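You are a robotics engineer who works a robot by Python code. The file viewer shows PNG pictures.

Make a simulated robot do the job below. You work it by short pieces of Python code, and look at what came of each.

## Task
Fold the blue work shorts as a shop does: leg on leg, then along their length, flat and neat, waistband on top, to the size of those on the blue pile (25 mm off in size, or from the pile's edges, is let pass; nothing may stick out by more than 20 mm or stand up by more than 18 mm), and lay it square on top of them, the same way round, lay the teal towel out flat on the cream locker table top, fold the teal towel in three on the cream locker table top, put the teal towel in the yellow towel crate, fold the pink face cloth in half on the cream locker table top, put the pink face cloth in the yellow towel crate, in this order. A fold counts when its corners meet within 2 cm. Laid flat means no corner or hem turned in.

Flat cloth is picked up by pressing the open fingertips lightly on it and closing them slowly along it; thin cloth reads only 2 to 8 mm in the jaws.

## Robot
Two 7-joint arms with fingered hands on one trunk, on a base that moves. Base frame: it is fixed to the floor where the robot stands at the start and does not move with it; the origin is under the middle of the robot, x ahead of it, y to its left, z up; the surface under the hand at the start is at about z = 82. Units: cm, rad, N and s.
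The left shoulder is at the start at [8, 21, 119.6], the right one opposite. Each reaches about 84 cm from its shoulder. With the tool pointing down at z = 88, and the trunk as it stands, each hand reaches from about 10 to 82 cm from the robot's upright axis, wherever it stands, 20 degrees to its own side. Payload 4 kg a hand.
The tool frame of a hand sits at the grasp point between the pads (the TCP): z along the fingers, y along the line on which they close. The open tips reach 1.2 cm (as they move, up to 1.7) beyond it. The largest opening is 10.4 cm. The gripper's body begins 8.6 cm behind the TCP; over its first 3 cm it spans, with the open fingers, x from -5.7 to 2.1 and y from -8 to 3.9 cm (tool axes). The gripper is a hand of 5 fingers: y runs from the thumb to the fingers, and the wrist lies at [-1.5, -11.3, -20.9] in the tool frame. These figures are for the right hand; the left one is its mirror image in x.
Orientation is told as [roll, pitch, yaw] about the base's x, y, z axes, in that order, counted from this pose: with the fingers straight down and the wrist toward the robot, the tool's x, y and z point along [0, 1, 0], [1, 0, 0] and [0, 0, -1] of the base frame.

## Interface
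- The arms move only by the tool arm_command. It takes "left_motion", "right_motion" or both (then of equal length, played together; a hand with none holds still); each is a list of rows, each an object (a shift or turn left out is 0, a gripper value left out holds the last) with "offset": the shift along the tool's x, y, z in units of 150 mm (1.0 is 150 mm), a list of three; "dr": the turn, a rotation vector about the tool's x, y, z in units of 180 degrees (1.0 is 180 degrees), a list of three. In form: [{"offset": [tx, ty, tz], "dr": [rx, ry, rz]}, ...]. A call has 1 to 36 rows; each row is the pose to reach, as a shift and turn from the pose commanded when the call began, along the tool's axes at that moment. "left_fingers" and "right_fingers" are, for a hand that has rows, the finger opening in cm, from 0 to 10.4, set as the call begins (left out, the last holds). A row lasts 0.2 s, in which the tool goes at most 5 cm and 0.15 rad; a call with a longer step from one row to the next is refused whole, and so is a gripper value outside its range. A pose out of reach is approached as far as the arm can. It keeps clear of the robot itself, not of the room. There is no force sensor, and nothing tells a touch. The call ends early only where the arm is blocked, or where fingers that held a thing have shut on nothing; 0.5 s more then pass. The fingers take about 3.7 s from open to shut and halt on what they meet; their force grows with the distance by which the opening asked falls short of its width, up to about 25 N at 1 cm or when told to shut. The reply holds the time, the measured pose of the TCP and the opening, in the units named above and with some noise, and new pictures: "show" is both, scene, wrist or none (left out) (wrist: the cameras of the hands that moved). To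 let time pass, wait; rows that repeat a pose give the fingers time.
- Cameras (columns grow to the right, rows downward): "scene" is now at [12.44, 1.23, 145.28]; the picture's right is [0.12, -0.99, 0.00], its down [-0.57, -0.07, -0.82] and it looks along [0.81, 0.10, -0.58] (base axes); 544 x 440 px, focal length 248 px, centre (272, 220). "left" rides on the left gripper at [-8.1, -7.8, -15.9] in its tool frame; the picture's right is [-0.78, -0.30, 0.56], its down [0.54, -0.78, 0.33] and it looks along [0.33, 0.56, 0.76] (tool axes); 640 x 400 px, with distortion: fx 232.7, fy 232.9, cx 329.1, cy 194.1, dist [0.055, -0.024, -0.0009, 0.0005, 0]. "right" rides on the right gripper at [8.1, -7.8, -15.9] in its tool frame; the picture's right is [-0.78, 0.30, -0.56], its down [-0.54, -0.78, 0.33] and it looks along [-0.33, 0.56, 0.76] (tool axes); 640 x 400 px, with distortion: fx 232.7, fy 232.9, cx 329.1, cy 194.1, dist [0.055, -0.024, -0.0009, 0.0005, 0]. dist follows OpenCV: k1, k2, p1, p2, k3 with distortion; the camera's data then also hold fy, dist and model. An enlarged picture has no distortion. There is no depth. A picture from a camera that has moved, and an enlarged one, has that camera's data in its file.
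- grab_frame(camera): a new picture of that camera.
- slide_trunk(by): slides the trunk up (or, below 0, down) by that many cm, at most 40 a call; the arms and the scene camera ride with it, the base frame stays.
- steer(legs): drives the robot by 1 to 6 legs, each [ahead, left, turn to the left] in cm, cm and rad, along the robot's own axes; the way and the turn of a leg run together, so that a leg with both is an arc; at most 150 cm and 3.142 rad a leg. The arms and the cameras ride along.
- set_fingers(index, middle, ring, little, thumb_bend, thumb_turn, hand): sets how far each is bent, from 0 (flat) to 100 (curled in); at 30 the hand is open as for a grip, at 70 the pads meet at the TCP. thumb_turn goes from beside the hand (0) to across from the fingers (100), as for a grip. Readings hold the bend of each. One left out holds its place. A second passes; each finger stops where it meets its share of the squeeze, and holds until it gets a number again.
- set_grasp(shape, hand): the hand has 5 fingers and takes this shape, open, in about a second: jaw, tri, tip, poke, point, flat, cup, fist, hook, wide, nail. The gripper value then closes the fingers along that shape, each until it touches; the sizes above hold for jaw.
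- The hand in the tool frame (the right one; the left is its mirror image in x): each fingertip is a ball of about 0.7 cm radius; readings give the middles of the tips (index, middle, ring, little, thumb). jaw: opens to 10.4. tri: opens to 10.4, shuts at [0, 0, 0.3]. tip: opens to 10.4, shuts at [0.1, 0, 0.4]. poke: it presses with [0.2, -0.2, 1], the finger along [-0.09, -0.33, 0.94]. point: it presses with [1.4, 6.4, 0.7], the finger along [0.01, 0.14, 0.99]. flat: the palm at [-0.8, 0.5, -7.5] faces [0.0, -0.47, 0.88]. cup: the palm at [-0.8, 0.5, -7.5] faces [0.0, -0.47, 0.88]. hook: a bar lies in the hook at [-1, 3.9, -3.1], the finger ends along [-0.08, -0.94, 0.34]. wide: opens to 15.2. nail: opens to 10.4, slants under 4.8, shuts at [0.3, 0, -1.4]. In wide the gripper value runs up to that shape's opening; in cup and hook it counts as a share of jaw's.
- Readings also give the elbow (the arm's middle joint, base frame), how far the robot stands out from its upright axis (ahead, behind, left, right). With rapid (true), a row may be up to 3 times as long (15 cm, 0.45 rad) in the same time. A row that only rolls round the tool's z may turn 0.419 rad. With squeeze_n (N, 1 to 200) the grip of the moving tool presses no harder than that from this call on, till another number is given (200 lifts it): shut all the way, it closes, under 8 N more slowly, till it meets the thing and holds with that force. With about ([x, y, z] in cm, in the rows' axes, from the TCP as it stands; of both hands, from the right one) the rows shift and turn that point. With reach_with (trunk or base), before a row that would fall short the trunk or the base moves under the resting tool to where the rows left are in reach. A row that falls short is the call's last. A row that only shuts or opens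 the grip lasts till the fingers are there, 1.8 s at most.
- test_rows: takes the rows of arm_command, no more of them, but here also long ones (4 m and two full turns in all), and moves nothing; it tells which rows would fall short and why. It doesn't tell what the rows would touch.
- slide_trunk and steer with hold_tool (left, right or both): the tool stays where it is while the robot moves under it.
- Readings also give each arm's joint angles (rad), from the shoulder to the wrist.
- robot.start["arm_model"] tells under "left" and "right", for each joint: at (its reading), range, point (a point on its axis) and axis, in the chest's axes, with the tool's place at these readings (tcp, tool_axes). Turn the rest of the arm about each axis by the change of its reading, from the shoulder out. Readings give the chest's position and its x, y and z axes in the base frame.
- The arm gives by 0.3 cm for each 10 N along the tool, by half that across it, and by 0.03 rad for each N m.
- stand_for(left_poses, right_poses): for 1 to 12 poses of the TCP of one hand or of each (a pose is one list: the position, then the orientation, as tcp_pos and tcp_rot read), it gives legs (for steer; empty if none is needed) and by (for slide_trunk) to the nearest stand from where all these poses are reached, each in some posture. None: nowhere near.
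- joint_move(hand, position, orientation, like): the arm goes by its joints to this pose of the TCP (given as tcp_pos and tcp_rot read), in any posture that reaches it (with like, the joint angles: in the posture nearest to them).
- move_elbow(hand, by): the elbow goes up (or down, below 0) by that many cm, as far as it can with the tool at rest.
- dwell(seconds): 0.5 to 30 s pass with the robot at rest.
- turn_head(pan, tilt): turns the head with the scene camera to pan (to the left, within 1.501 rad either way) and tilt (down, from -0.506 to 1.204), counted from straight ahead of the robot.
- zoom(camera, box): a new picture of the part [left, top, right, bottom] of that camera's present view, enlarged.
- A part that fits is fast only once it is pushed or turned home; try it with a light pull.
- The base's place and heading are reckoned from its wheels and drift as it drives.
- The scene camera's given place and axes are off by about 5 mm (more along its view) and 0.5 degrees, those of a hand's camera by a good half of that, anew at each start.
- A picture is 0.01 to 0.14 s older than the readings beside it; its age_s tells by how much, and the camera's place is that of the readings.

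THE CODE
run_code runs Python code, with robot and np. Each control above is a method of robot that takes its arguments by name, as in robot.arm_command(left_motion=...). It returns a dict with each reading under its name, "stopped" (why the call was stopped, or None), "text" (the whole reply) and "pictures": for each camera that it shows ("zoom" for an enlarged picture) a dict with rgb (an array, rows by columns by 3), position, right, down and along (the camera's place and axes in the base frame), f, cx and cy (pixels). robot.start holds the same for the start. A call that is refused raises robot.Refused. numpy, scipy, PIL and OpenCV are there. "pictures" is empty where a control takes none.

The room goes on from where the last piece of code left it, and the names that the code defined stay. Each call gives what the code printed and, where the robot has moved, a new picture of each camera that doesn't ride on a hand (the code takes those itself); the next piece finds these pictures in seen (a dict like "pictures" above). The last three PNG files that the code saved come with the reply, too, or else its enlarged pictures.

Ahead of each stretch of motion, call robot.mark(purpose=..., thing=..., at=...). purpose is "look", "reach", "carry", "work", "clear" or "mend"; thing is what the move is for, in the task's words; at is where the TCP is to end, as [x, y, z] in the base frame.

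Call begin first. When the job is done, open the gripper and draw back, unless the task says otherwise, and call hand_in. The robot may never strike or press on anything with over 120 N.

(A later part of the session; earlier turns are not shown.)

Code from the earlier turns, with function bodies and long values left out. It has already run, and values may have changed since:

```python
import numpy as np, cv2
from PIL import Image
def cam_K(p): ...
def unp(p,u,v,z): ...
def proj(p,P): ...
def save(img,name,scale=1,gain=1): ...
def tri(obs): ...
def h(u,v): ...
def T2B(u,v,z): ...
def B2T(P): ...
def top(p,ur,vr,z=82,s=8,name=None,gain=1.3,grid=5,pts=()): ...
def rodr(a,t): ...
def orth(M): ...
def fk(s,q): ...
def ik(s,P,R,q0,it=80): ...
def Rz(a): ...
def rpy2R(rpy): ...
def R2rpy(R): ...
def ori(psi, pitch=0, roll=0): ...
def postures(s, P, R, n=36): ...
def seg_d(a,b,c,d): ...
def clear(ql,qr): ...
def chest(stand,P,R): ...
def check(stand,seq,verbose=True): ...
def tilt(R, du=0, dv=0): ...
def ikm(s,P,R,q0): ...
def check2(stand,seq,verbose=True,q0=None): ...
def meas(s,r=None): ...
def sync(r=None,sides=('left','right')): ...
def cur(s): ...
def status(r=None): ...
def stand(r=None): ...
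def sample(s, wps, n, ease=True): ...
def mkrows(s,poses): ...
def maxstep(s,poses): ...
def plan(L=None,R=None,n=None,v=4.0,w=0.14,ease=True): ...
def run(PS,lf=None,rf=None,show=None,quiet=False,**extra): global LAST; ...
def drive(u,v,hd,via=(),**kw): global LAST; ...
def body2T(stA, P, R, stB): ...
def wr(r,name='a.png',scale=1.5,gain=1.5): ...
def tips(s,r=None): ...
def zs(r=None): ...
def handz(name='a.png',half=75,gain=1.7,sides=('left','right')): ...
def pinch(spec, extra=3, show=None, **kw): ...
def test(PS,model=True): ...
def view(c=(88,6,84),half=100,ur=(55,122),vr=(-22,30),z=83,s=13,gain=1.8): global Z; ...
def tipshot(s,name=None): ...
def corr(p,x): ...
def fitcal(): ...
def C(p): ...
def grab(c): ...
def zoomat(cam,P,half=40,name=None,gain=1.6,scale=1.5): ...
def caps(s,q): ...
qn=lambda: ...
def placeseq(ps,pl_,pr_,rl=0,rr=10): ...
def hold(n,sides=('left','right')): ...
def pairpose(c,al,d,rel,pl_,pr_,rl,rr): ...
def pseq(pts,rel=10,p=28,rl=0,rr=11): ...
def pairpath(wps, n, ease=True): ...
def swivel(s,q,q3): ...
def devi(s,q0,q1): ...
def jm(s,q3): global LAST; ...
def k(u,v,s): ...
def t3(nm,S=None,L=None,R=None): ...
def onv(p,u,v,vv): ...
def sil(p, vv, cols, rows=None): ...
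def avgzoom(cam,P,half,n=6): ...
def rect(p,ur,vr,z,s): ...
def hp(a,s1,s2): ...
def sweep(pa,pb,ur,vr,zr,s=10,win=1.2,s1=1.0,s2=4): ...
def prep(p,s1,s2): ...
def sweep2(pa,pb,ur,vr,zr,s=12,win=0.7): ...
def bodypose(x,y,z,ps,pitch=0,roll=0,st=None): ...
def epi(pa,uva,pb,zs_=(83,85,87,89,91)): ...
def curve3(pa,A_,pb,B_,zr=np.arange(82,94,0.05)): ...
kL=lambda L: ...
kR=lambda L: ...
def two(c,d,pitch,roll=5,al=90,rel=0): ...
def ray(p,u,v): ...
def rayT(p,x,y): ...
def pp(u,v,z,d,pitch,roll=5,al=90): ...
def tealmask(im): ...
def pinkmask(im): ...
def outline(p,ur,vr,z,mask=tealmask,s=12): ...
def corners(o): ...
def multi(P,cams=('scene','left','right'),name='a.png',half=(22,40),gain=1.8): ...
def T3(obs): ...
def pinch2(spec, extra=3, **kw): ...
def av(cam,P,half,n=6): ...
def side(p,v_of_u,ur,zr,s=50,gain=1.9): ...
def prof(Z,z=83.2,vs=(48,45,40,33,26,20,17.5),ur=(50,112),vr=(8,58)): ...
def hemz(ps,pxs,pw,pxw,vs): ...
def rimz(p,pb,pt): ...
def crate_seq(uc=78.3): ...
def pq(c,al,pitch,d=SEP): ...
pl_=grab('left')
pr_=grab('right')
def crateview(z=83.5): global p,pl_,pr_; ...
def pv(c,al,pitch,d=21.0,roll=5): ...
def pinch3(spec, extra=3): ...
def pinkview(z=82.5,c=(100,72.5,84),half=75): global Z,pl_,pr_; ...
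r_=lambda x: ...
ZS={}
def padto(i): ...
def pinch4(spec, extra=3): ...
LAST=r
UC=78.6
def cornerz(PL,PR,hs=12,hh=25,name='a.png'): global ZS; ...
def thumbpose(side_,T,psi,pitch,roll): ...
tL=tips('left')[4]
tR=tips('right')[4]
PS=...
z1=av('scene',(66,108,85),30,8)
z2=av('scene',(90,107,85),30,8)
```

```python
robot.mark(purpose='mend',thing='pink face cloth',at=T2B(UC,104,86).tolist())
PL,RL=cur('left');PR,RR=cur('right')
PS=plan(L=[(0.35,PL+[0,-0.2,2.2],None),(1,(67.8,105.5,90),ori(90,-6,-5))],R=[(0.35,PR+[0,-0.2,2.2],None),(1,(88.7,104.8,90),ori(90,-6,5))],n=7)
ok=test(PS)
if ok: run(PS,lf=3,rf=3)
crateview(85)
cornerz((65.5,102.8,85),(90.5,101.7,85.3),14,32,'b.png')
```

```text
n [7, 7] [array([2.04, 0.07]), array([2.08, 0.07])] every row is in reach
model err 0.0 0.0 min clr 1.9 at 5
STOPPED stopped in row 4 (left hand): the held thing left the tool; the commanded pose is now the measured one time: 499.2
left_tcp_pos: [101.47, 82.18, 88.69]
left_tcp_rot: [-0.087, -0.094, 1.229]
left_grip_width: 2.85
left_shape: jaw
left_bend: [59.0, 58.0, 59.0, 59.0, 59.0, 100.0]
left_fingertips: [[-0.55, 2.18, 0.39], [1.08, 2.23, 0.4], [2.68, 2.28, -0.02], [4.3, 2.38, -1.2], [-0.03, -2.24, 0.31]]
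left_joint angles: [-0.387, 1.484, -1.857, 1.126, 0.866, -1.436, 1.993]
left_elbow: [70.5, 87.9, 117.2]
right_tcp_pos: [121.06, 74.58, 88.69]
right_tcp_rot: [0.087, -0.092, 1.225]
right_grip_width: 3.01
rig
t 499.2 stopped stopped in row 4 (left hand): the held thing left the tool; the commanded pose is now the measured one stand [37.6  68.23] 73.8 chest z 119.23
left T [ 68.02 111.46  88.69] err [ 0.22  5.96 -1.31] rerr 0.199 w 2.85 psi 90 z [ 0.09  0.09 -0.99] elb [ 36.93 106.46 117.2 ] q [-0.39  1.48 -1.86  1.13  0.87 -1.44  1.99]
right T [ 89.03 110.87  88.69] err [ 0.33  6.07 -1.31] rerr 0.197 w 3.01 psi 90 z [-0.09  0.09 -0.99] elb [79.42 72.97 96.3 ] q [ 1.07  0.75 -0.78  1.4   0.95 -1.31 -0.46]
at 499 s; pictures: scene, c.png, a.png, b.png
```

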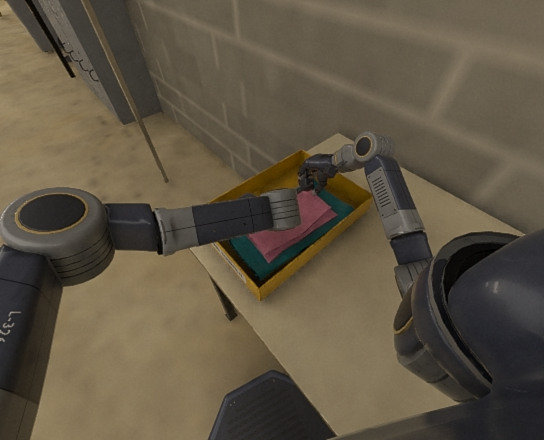

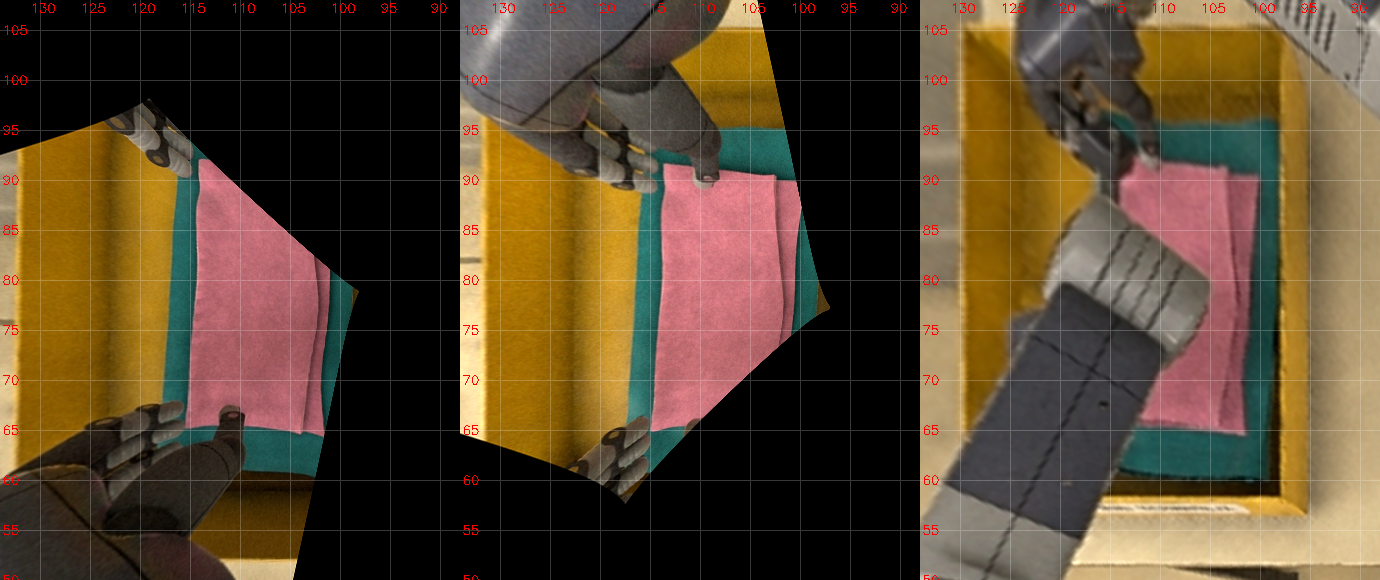

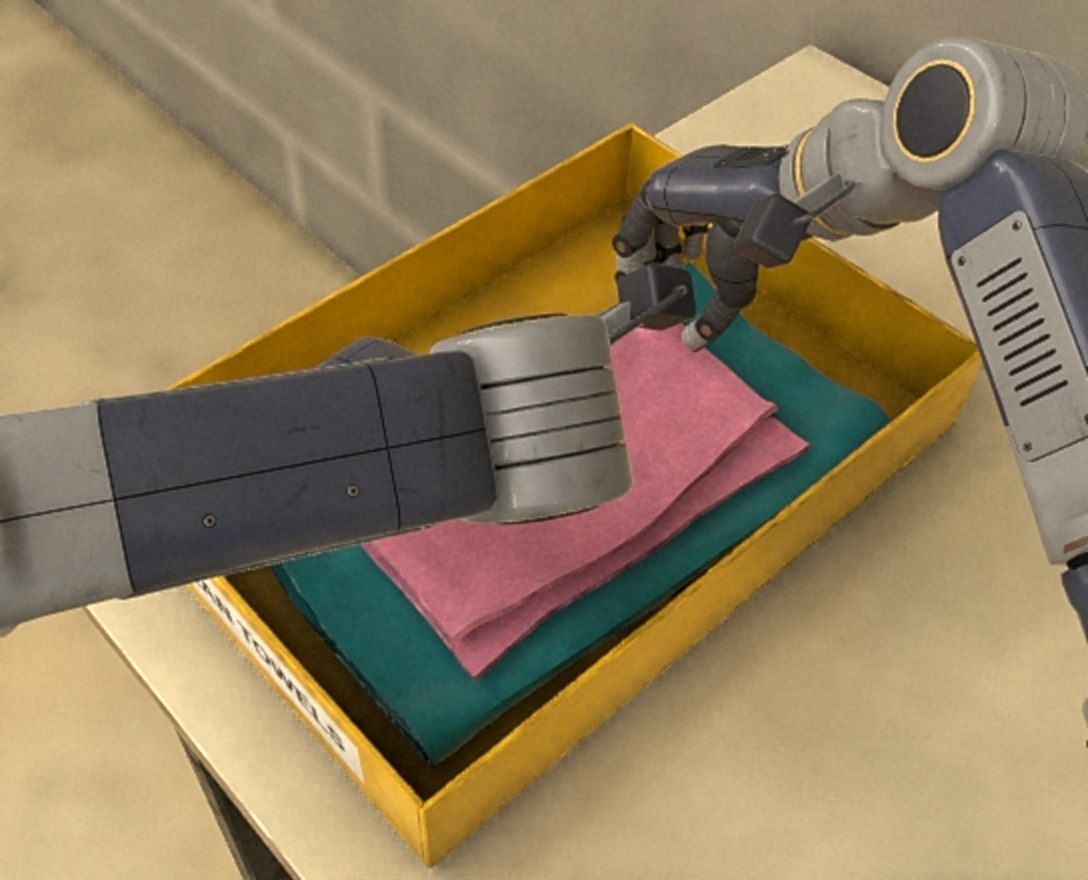

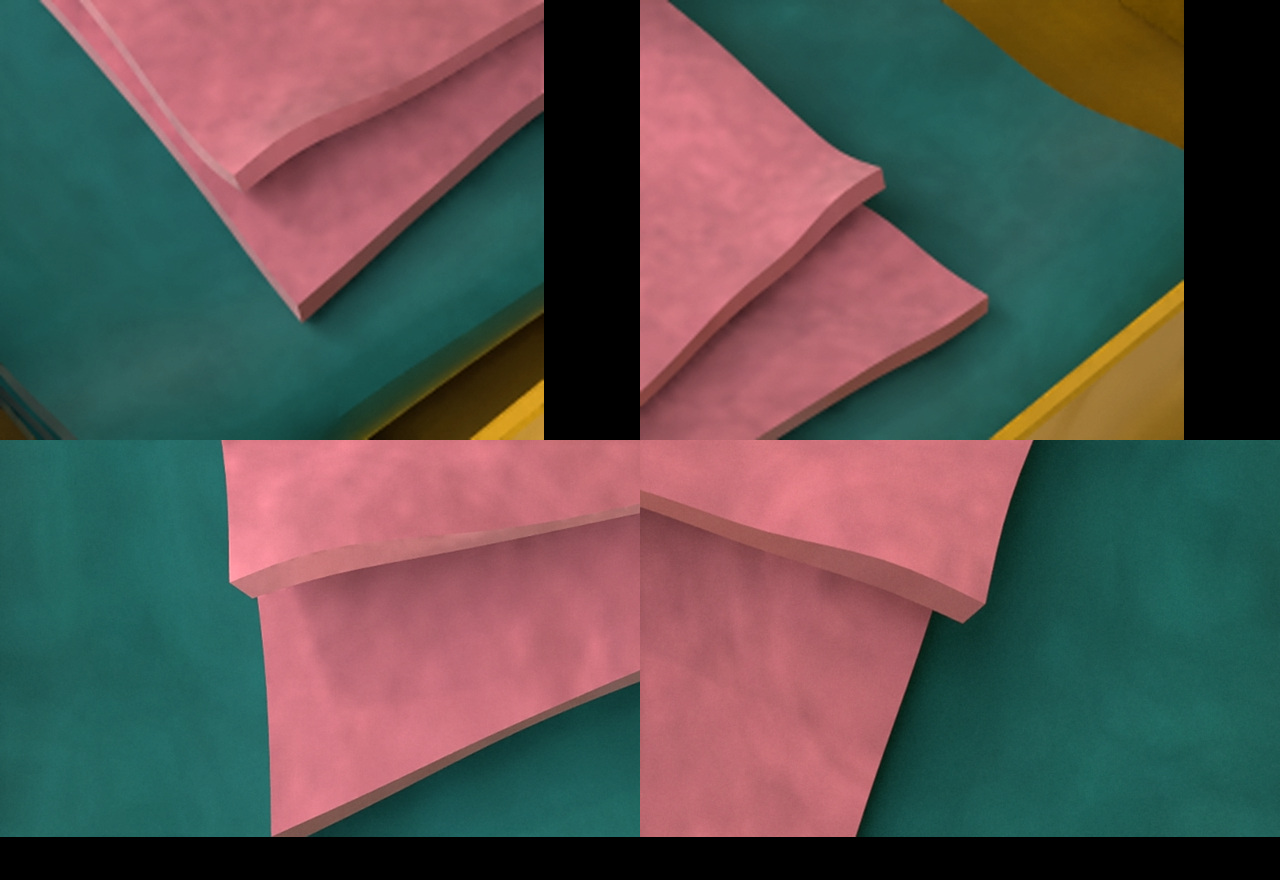

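```python
ZS0=dict(ZS)
PS=plan(L=[(1,(67.8,105.5,89.5),ori(90,-6,-5))],R=[(1,(88.7,104.8,89.5),ori(90,-6,5))],n=4)
run(PS)
crateview(85)
cornerz((65.5,102.8,85),(90.5,101.7,85.3),14,32,'b.png')
handz(half=90)
```

```text
t 500.4 stopped None stand [37.6  68.23] 73.8 chest z 119.2
left T [ 67.77 105.48  89.53] err [-0.03 -0.02  0.03] rerr 0.003 w 2.99 psi 90 z [ 0.09 -0.11 -0.99] elb [ 36.51 106.73 117.1 ] q [-0.37  1.49 -1.75  1.21  1.01 -1.49  1.98]
right T [ 88.73 104.72  89.47] err [ 0.03 -0.08 -0.03] rerr 0.006 w 3.01 psi 90 z [-0.09 -0.1  -0.99] elb [80.43 71.63 97.  ] q [ 1.14  0.78 -0.81  1.5   0.92 -1.56 -0.39]
at 500 s; pictures: scene, c.png, b.png, a.png
```

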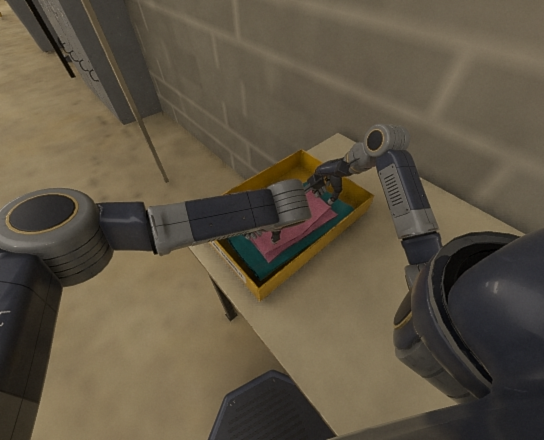

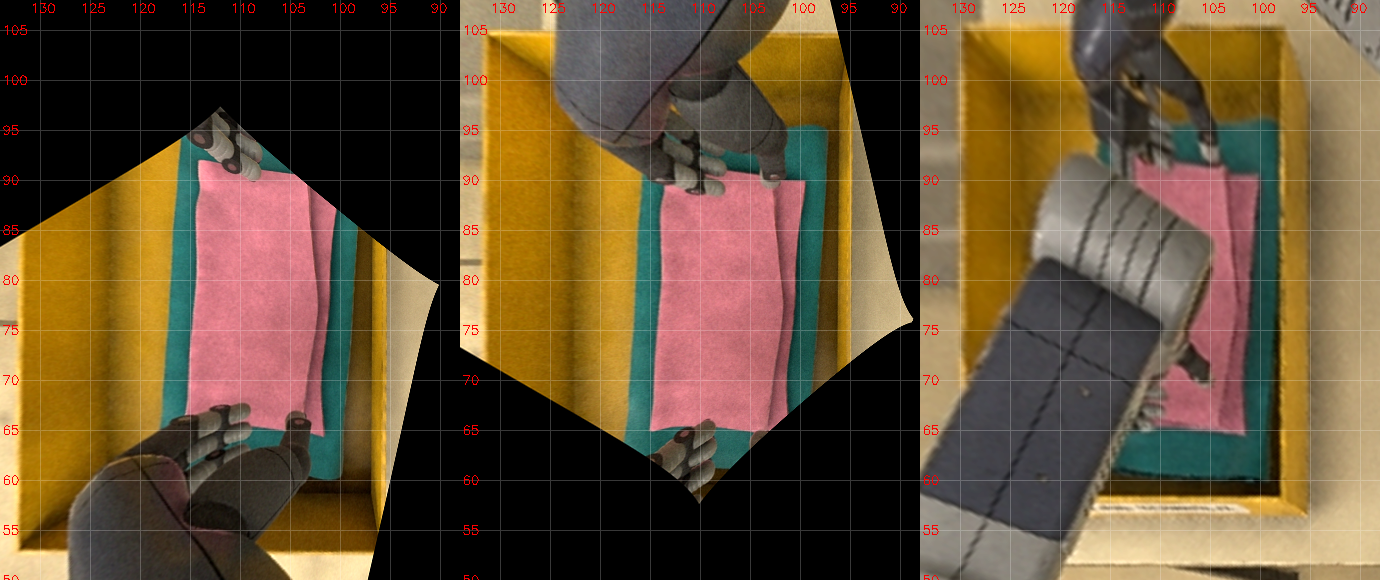

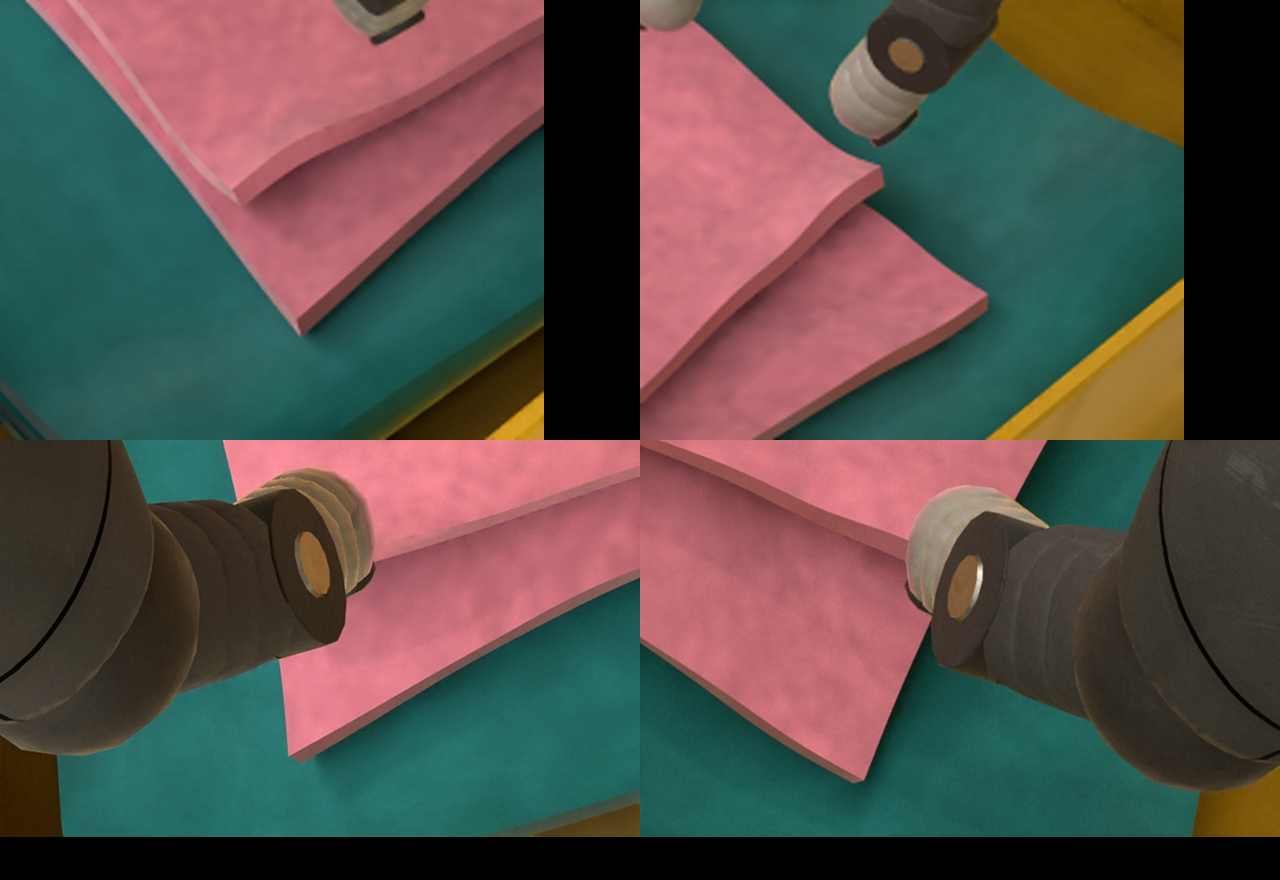

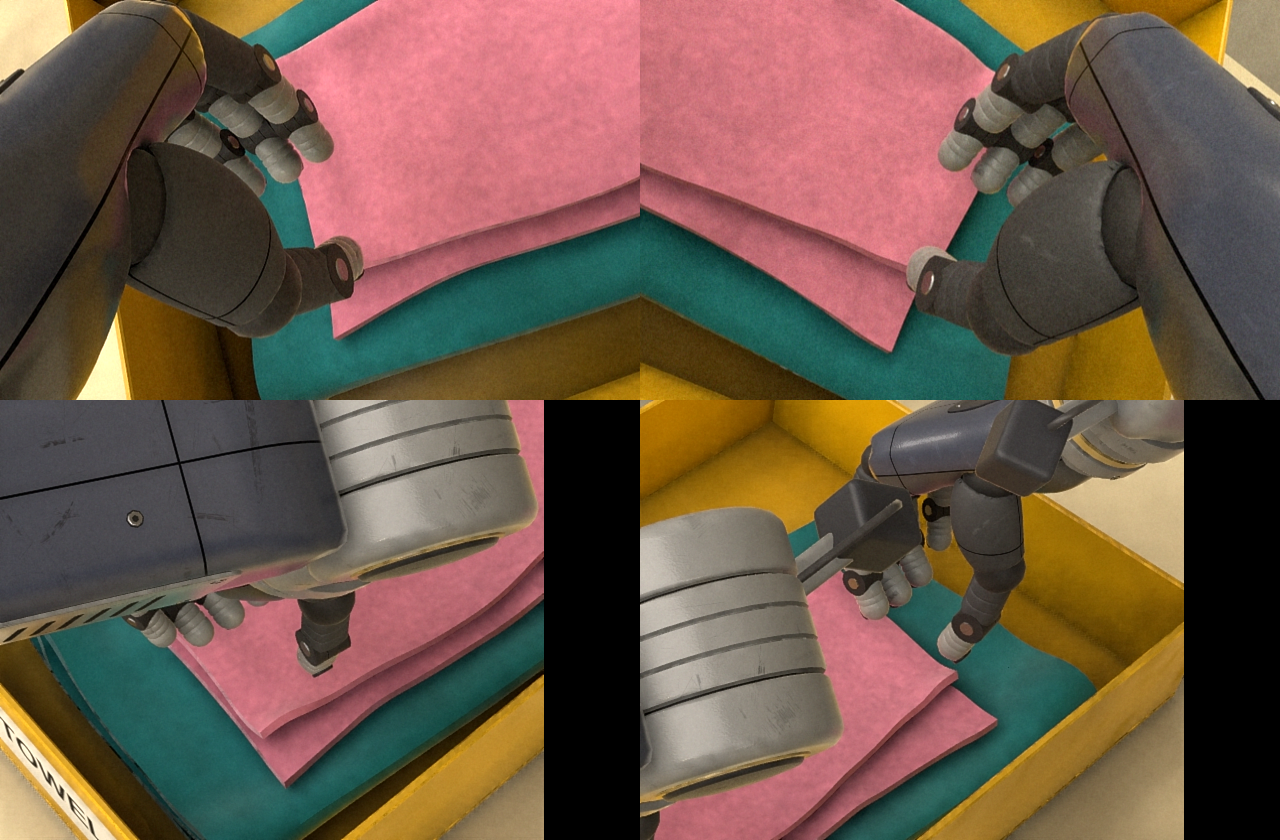

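```python
print('BL hand-hand',T3([(ZS0['l'],272,396),(ZS['l'],289,315)]))
print('BL',T3([(ZS['sl'],299,319),(ZS['l'],289,315)]),T3([(ZS0['sl'],300,306),(ZS0['l'],272,396)]))
print('TL',T3([(ZS0['sl'],238,174),(ZS0['l'],230,142)]))
print('BR',T3([(ZS['sr'],348,295),(ZS['r'],225,338)]))
print('TR',T3([(ZS0['sr'],241,168),(ZS0['r'],346,163)]))
print('thumbR',T3([(ZS['sr'],235,97),(ZS['r'],335,115)]),tips('right')[4])
# hem lines: same camera from two places, v against u at trial heights
def line(pic,px,z): return np.array([B2T(unp(pic,a,b,z))[:2] for a,b in px])
for nm,(A,pa),(B,pb),uq in [('top L',(ZS0['l'],[(300,115),(420,95),(520,82),(630,67)]),(ZS['l'],[(385,112),(500,76),(630,28)]),68.3),
                         ('bot L',(ZS0['l'],[(272,396),(450,312),(630,235)]),(ZS['l'],[(289,315),(400,250),(520,186),(630,136)]),67.5),
                         ('top R',(ZS0['r'],[(10,53),(110,86),(230,112),(346,163)]),(ZS['r'],[(10,1),(100,37),(200,73),(262,95)]),88)]:
    out=[]
    for z in np.arange(84,87.1,0.5):
        a=line(A,pa,z);b=line(B,pb,z);a=a[np.argsort(a[:,0])];b=b[np.argsort(b[:,0])]
        out.append((z,round(np.interp(uq,*a.T),2),round(np.interp(uq,*b.T),2)))
    print(nm,[(float(a),float(b),float(c)) for a,b,c in out])
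```

```text
BL hand-hand (array([ 64.5 , 101.57,  85.32]), [[-1.4, -0.1], [0.9, 0.0]])
BL (array([ 64.58, 101.4 ,  85.34]), [[-9.8, -5.7], [9.1, 9.6]]) (array([ 64.57, 101.41,  85.25]), [[-9.6, -4.6], [11.7, 15.6]])
TL (array([ 65.19, 103.65,  85.96]), [[-8.8, -5.3], [10.4, 13.9]])
BR (array([89.61, 99.49, 85.98]), [[1.2, 0.1], [-0.3, -1.6]])
TR (array([ 89.75, 102.46,  86.95]), [[0.0, -0.1], [-0.1, 0.3]])
thumbR (array([ 88.25, 101.99,  90.28]), [[5.4, 1.2], [-0.6, -8.4]]) [ 88.69 102.4   89.38]
top L [(84.0, 103.48, 103.59), (84.5, 103.47, 103.52), (85.0, 103.47, 103.45), (85.5, 103.46, 103.38), (86.0, 103.45, 103.31), (86.5, 103.45, 103.24), (87.0, 103.44, 103.16)]
bot L [(84.0, 101.82, 101.95), (84.5, 101.81, 101.89), (85.0, 101.81, 101.83), (85.5, 101.81, 101.77), (86.0, 101.8, 101.71), (86.5, 101.8, 101.64), (87.0, 101.79, 101.58)]
top R [(84.0, 102.56, 102.8), (84.5, 102.55, 102.72), (85.0, 102.54, 102.64), (85.5, 102.53, 102.57), (86.0, 102.52, 102.49), (86.5, 102.51, 102.41), (87.0, 102.49, 102.33)]
at 500 s; pictures: none, as the robot has not moved
```

```python
GL=np.array([67.45,104.6,85.88]);GR=np.array([88.15,103.65,85.9])
robot.mark(purpose='mend',thing='pink face cloth',at=T2B(*GL).tolist())
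PS=plan(L=[(0.6,GL+[0,0,1.2],ori(90,-2,-5.5)),(1,GL,ori(90,-2,-5.5))],R=[(0.6,GR+[0,0,1.2],ori(90,-2,5.5)),(1,GR,ori(90,-2,5.5))],n=5)
ok=test(PS)
if ok: run(PS)
print(tips('left'),tips('right'))
def near(hs=20,hh=55,name='a.png'):
    global ZS
    PL=B2T(meas('left')[0])+[-1,-0.5,0];PR=B2T(meas('right')[0])+[1,-0.5,0]
    cornerz(PL,PR,hs,hh,name)
near()
```

```text
n [5, 5] [array([1.06, 0.03]), array([1.13, 0.03])] every row is in reach
model err 0.0 0.0 min clr 1.9 at 0
t 502.5 stopped None stand [37.59 68.22] 73.8 chest z 119.2
left T [ 67.47 104.61  85.83] err [ 0.02  0.01 -0.05] rerr 0.002 w 2.99 psi 90 z [ 0.09 -0.03 -0.99] elb [ 37.45 105.9  115.1 ] q [-0.41  1.42 -1.81  1.21  0.9  -1.48  2.08]
right T [ 88.19 103.67  85.91] err [0.04 0.02 0.01] rerr 0.004 w 2.99 psi 90 z [-0.1  -0.04 -0.99] elb [77.15 69.82 94.4 ] q [ 1.22  0.64 -0.83  1.53  0.89 -1.47 -0.5 ]
[[ 68.05 106.78  85.42]
 [ 66.43 106.82  85.25]
 [ 64.8  106.88  85.52]
 [ 63.02 107.18  86.54]
 [ 67.46 102.27  85.64]] [[ 87.48 105.81  85.55]
 [ 89.24 105.8   85.35]
 [ 90.86 105.86  85.58]
 [ 92.58 106.17  86.56]
 [ 88.15 101.36  85.67]]
at 503 s; pictures: scene, a.png
```

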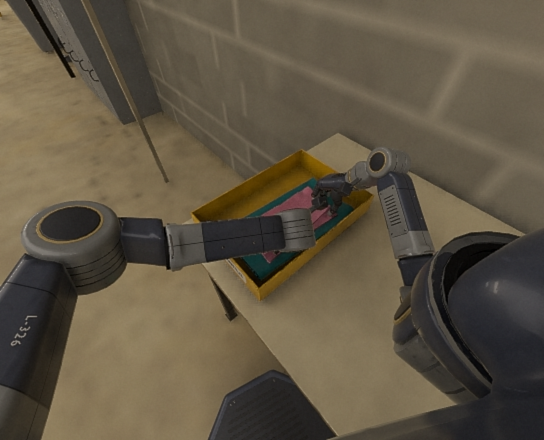

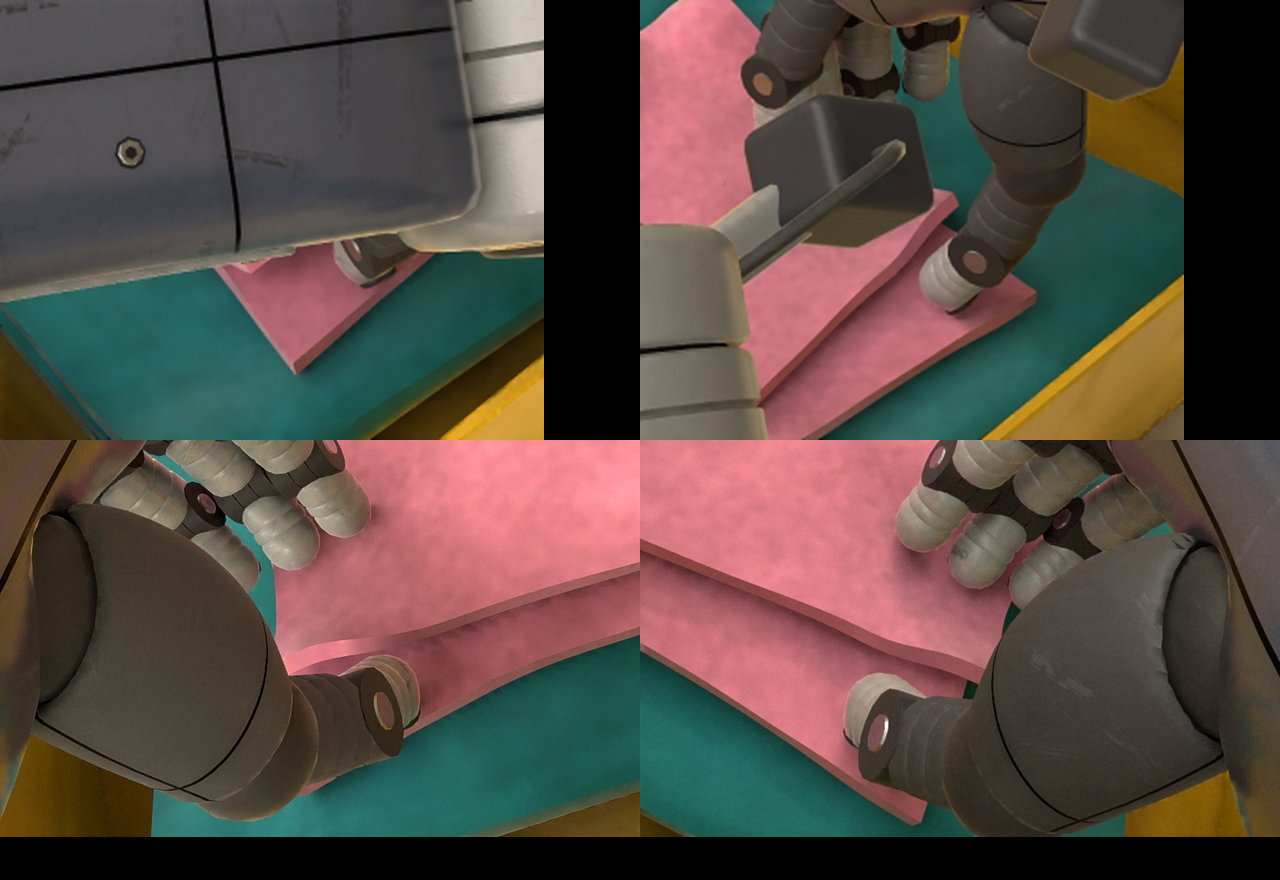

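```python
PL,RL=cur('left');PR,RR=cur('right')
PS={'left':[(PL+[0,0.8*a,0.22*b],RL) for a,b in[(.33,0.1),(.66,0.5),(1,1),(1,1)]],'right':[(PR+[0,0.8*a,0.2*b],RR) for a,b in[(.33,-0.3),(.66,0.2),(1,1),(1,1)]]}
run(PS,lf=1.4,rf=1.4)
print(tips('left'),tips('right'))
near()
```

```text
t 503.9 stopped None stand [37.6  68.23] 73.8 chest z 119.25
left T [ 67.5  105.37  86.08] err [ 0.05 -0.03 -0.02] rerr 0.002 w 1.22 psi 90 z [ 0.09 -0.03 -0.99] elb [ 37.28 106.05 115.5 ] q [-0.4   1.43 -1.82  1.2   0.92 -1.46  2.07]
right T [ 88.16 104.42  86.07] err [ 0.01 -0.03 -0.03] rerr 0.004 w 1.31 psi 90 z [-0.1  -0.04 -0.99] elb [77.52 70.28 94.6 ] q [ 1.2   0.65 -0.82  1.51  0.89 -1.46 -0.49]
[[ 68.16 106.4   85.77]
 [ 66.41 106.37  85.59]
 [ 64.75 106.23  85.68]
 [ 63.14 106.52  86.85]
 [ 67.52 104.81  85.95]] [[ 87.6  105.61  85.96]
 [ 89.23 105.31  85.69]
 [ 90.86 105.27  85.77]
 [ 92.41 105.56  86.81]
 [ 88.12 103.9   86.06]]
at 504 s; pictures: scene, a.png
```

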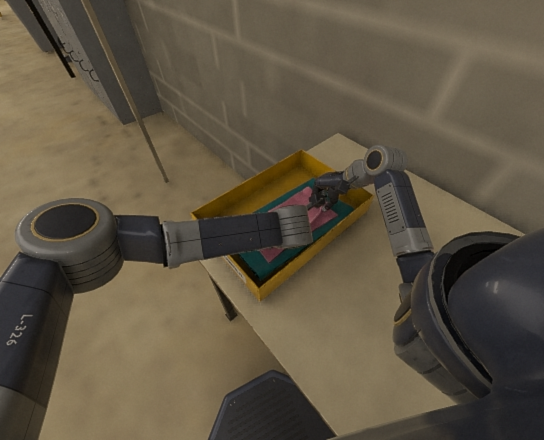

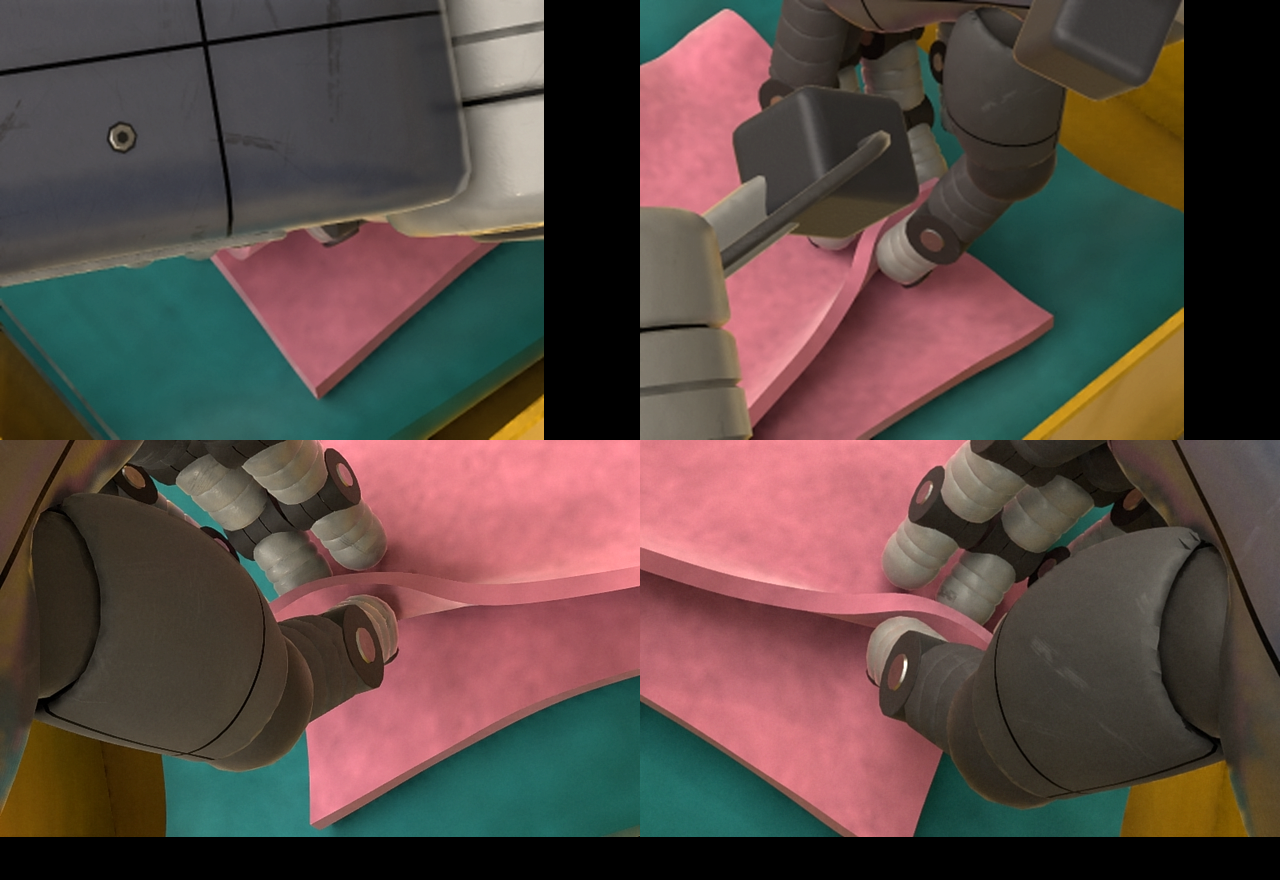

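```python
PL,RL=cur('left');PR,RR=cur('right')
PS={'left':[(PL+[0,0.3*a,0],RL) for a in(.5,1,1,1)],'right':[(PR+[0,0.3*a,0],RR) for a in(.5,1,1,1)]}
run(PS,lf=0,rf=0,quiet=True)
print(LAST['left_fingertips'],LAST['right_fingertips'])
if not LAST['stopped']:
    PS=plan(L=[(0.45,(67.45,105.9,88.0),ori(90,0,-5.5)),(1,(67.4,103.9,87.7),ori(90,3,-5.5))],R=[(0.45,(88.15,104.9,88.0),ori(90,0,5.5)),(1,(88.2,102.4,87.7),ori(90,3,5.5))],n=7)
    run(PS)
print(LAST['left_fingertips'],LAST['right_fingertips'])
crateview(85);near(name='b.png')
```

```text
[[-0.49, 1.03, 0.45], [1.13, 0.67, 0.36], [2.7, 0.43, 0.06], [4.33, 0.57, -1.19], [-0.01, -0.58, 0.18]] [[0.43, 1.01, 0.4], [-1.09, 0.59, 0.29], [-2.74, 0.35, -0.04], [-4.31, 0.59, -1.19], [-0.05, -0.44, 0.02]]
t 507.6 stopped None stand [37.6  68.23] 73.8 chest z 119.26
left T [ 67.52 103.89  87.68] err [ 0.12 -0.01 -0.02] rerr 0.003 w 0.23 psi 90 z [ 0.1   0.05 -0.99] elb [ 38.41 105.28 116.5 ] q [-0.45  1.46 -1.84  1.25  0.88 -1.54  2.15]
right T [ 88.24 102.39  87.7 ] err [ 0.04 -0.01  0.  ] rerr 0.004 w 0.32 psi 90 z [-0.09  0.05 -0.99] elb [75.85 68.41 93.6 ] q [ 1.3   0.59 -0.81  1.61  0.94 -1.47 -0.55]
[[-0.49, 1.03, 0.45], [1.01, 0.76, 0.29], [2.72, 0.32, 0.01], [4.24, 0.53, -1.08], [-0.01, -0.58, 0.18]] [[0.43, 1.01, 0.4], [-1.09, 0.59, 0.29], [-2.74, 0.35, -0.04], [-4.4, 0.5, -1.16], [-0.05, -0.44, 0.02]]
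at 508 s; pictures: scene, c.png, a.png, b.png
```

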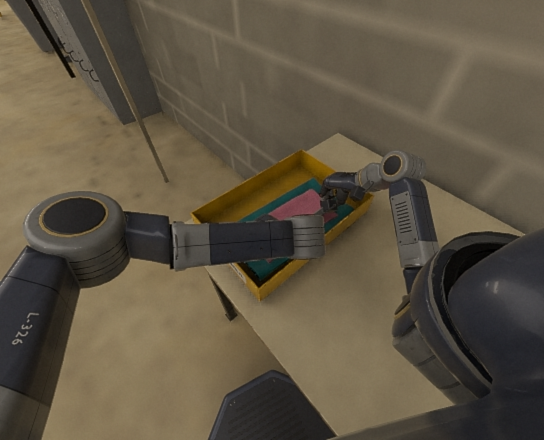

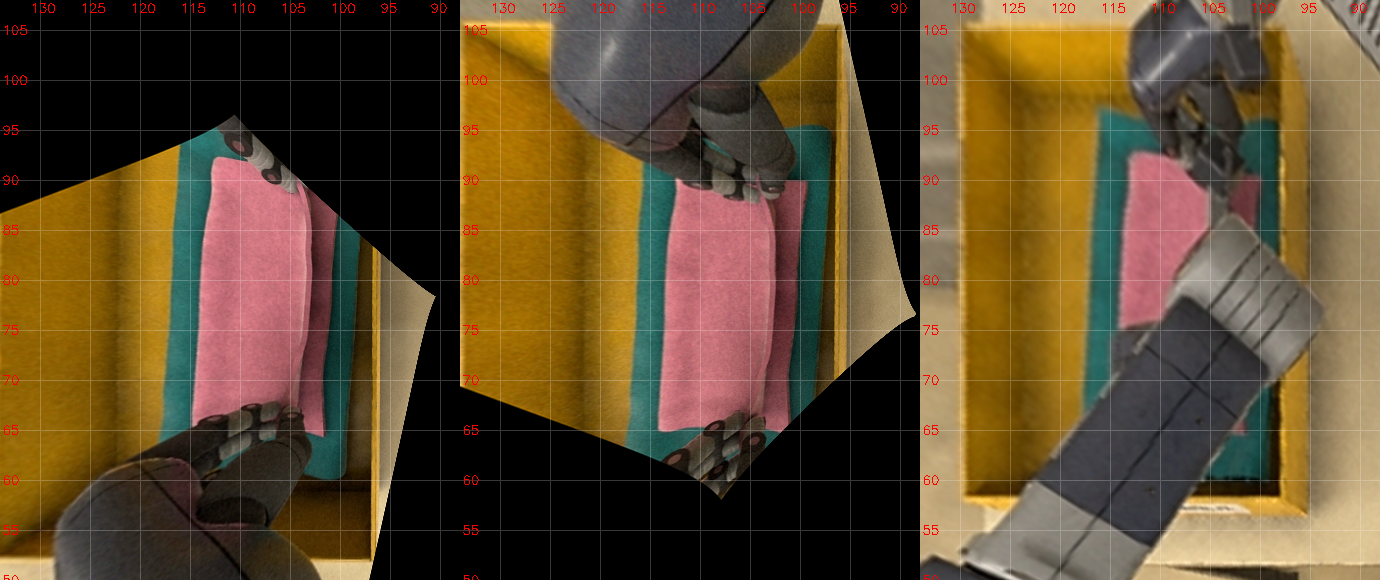

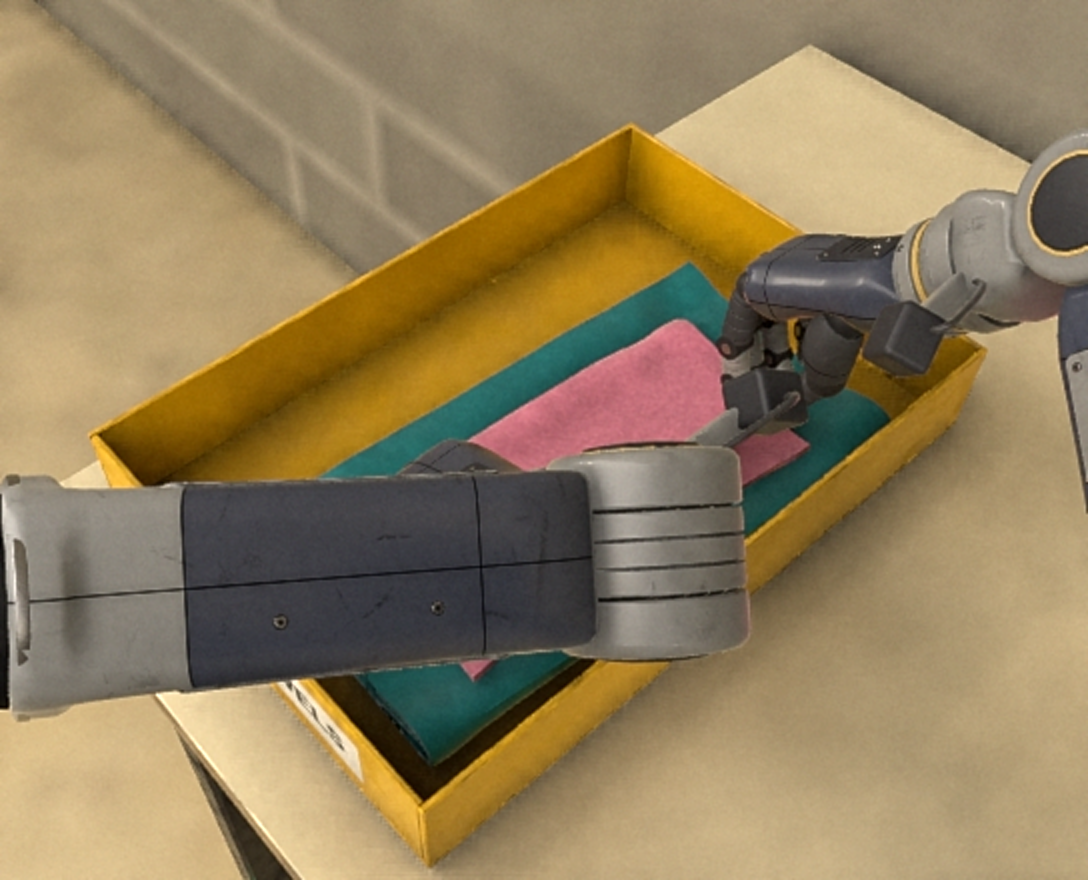

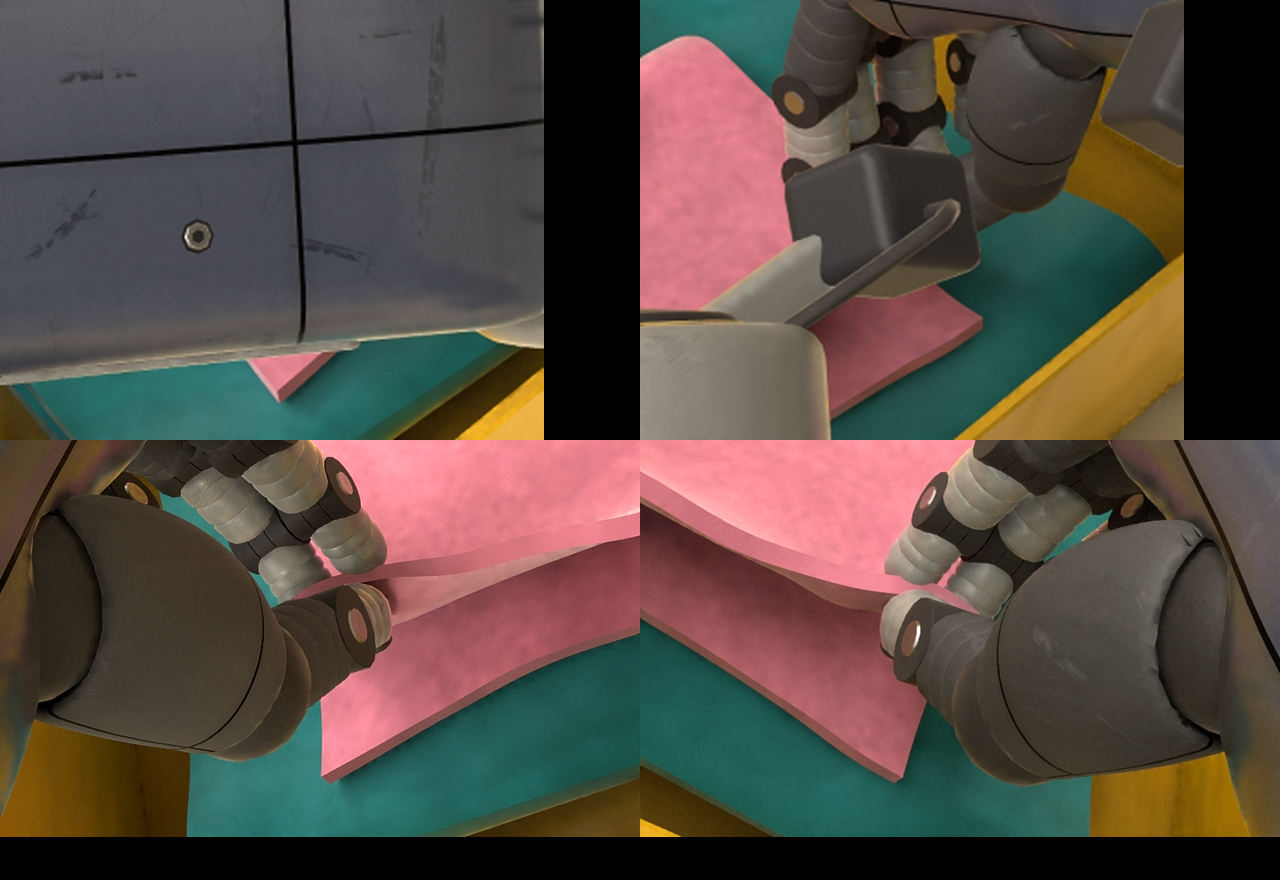

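```python
P=B2T(meas('right')[0]);z=zoomat('scene',P+[0,-2,3],26);im=np.clip(cv2.resize(z['rgb'],None,fx=2,fy=2).astype(float)*1.7,0,255).astype(np.uint8)
for d in(3,4,5,6):
    pts=np.array([proj(z,T2B(P[0],P[1]-d,P[2]+hh))[0] for hh in range(0,9)])*2
    cv2.polylines(im,[pts.astype(np.int32)],False,(255,255,255),1)
    for hh,q in enumerate(pts): cv2.circle(im,tuple(q.astype(int)),2,(255,0,0),-1)
    cv2.putText(im,str(d),tuple(pts[0].astype(int)),0,0.6,(255,255,255),2)
Image.fromarray(im).save('a.png')
for nm,q in(('l',pl_),('r',pr_)):
    o=outline(q,(60,96),(98,119),85.3,mask=pinkmask)
    print(nm,[(u,round(float(o[abs(o[:,0]-u)<0.3][:,1].max()),2)) for u in(66,70,78,86,89) if (abs(o[:,0]-u)<0.3).any()])
```

```text
l [(66, 114.29), (70, 114.12), (78, 113.62), (86, 112.96), (89, 112.38)]
r [(66, 113.71), (70, 113.46), (78, 113.04), (86, 112.46), (89, 111.96)]
at 508 s; pictures: a.png
```

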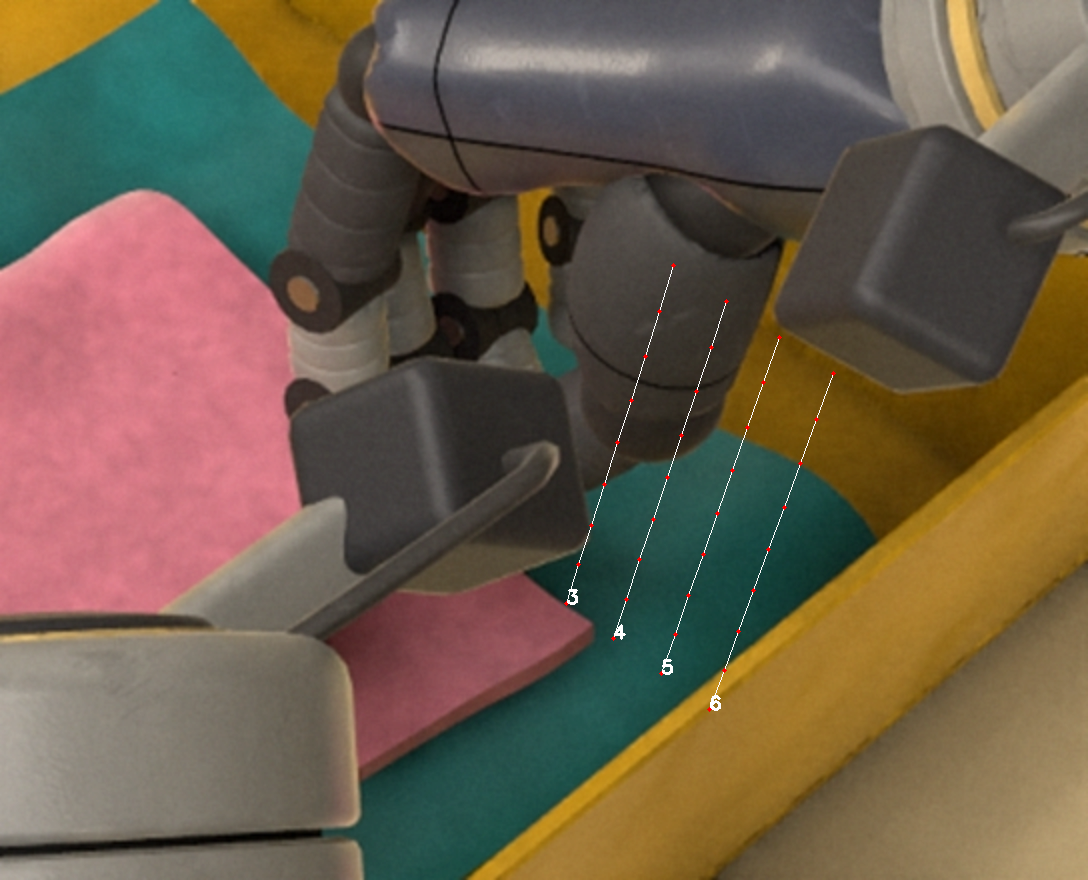

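```python
PS=plan(L=[(1,(67.4,103.4,86.6),ori(90,4,-5.5))],R=[(1,(88.2,102.1,86.6),ori(90,4,5.5))],n=3)
run(PS,quiet=True)
robot.mark(purpose='clear',thing='pink face cloth',at=T2B(78,101,96).tolist())
PS=plan(L=[(0.35,(67.4,103.4,86.6),None),(1,(67.4,102.7,87.0),None)],R=[(0.35,(88.2,102.1,86.6),None),(1,(88.2,101.5,87.0),None)],n=8,ease=False)
run(PS,lf=2.8,rf=2.8)
print(tips('left'),tips('right'))
crateview(85);near(name='b.png')
```

```text
t 511.5 stopped None stand [37.6  68.23] 73.8 chest z 119.25
left T [ 67.47 102.7   86.93] err [ 0.07  0.   -0.07] rerr 0.002 w 2.74 psi 90 z [ 0.1   0.07 -0.99] elb [ 39.18 104.6  115.8 ] q [-0.48  1.44 -1.85  1.26  0.86 -1.56  2.18]
right T [ 88.25 101.48  86.95] err [ 0.05 -0.02 -0.05] rerr 0.004 w 2.83 psi 90 z [-0.09  0.07 -0.99] elb [74.66 67.88 93.  ] q [ 1.34  0.55 -0.81  1.63  0.94 -1.47 -0.6 ]
[[ 68.09 104.86  86.77]
 [ 66.46 104.81  86.53]
 [ 64.78 104.86  86.81]
 [ 63.1  105.08  87.87]
 [ 67.56 100.52  86.48]] [[ 87.67 103.61  86.73]
 [ 89.18 103.69  86.56]
 [ 90.96 103.56  86.82]
 [ 92.62 103.74  87.87]
 [ 88.21  99.33  86.53]]
at 511 s; pictures: scene, c.png, a.png, b.png
```

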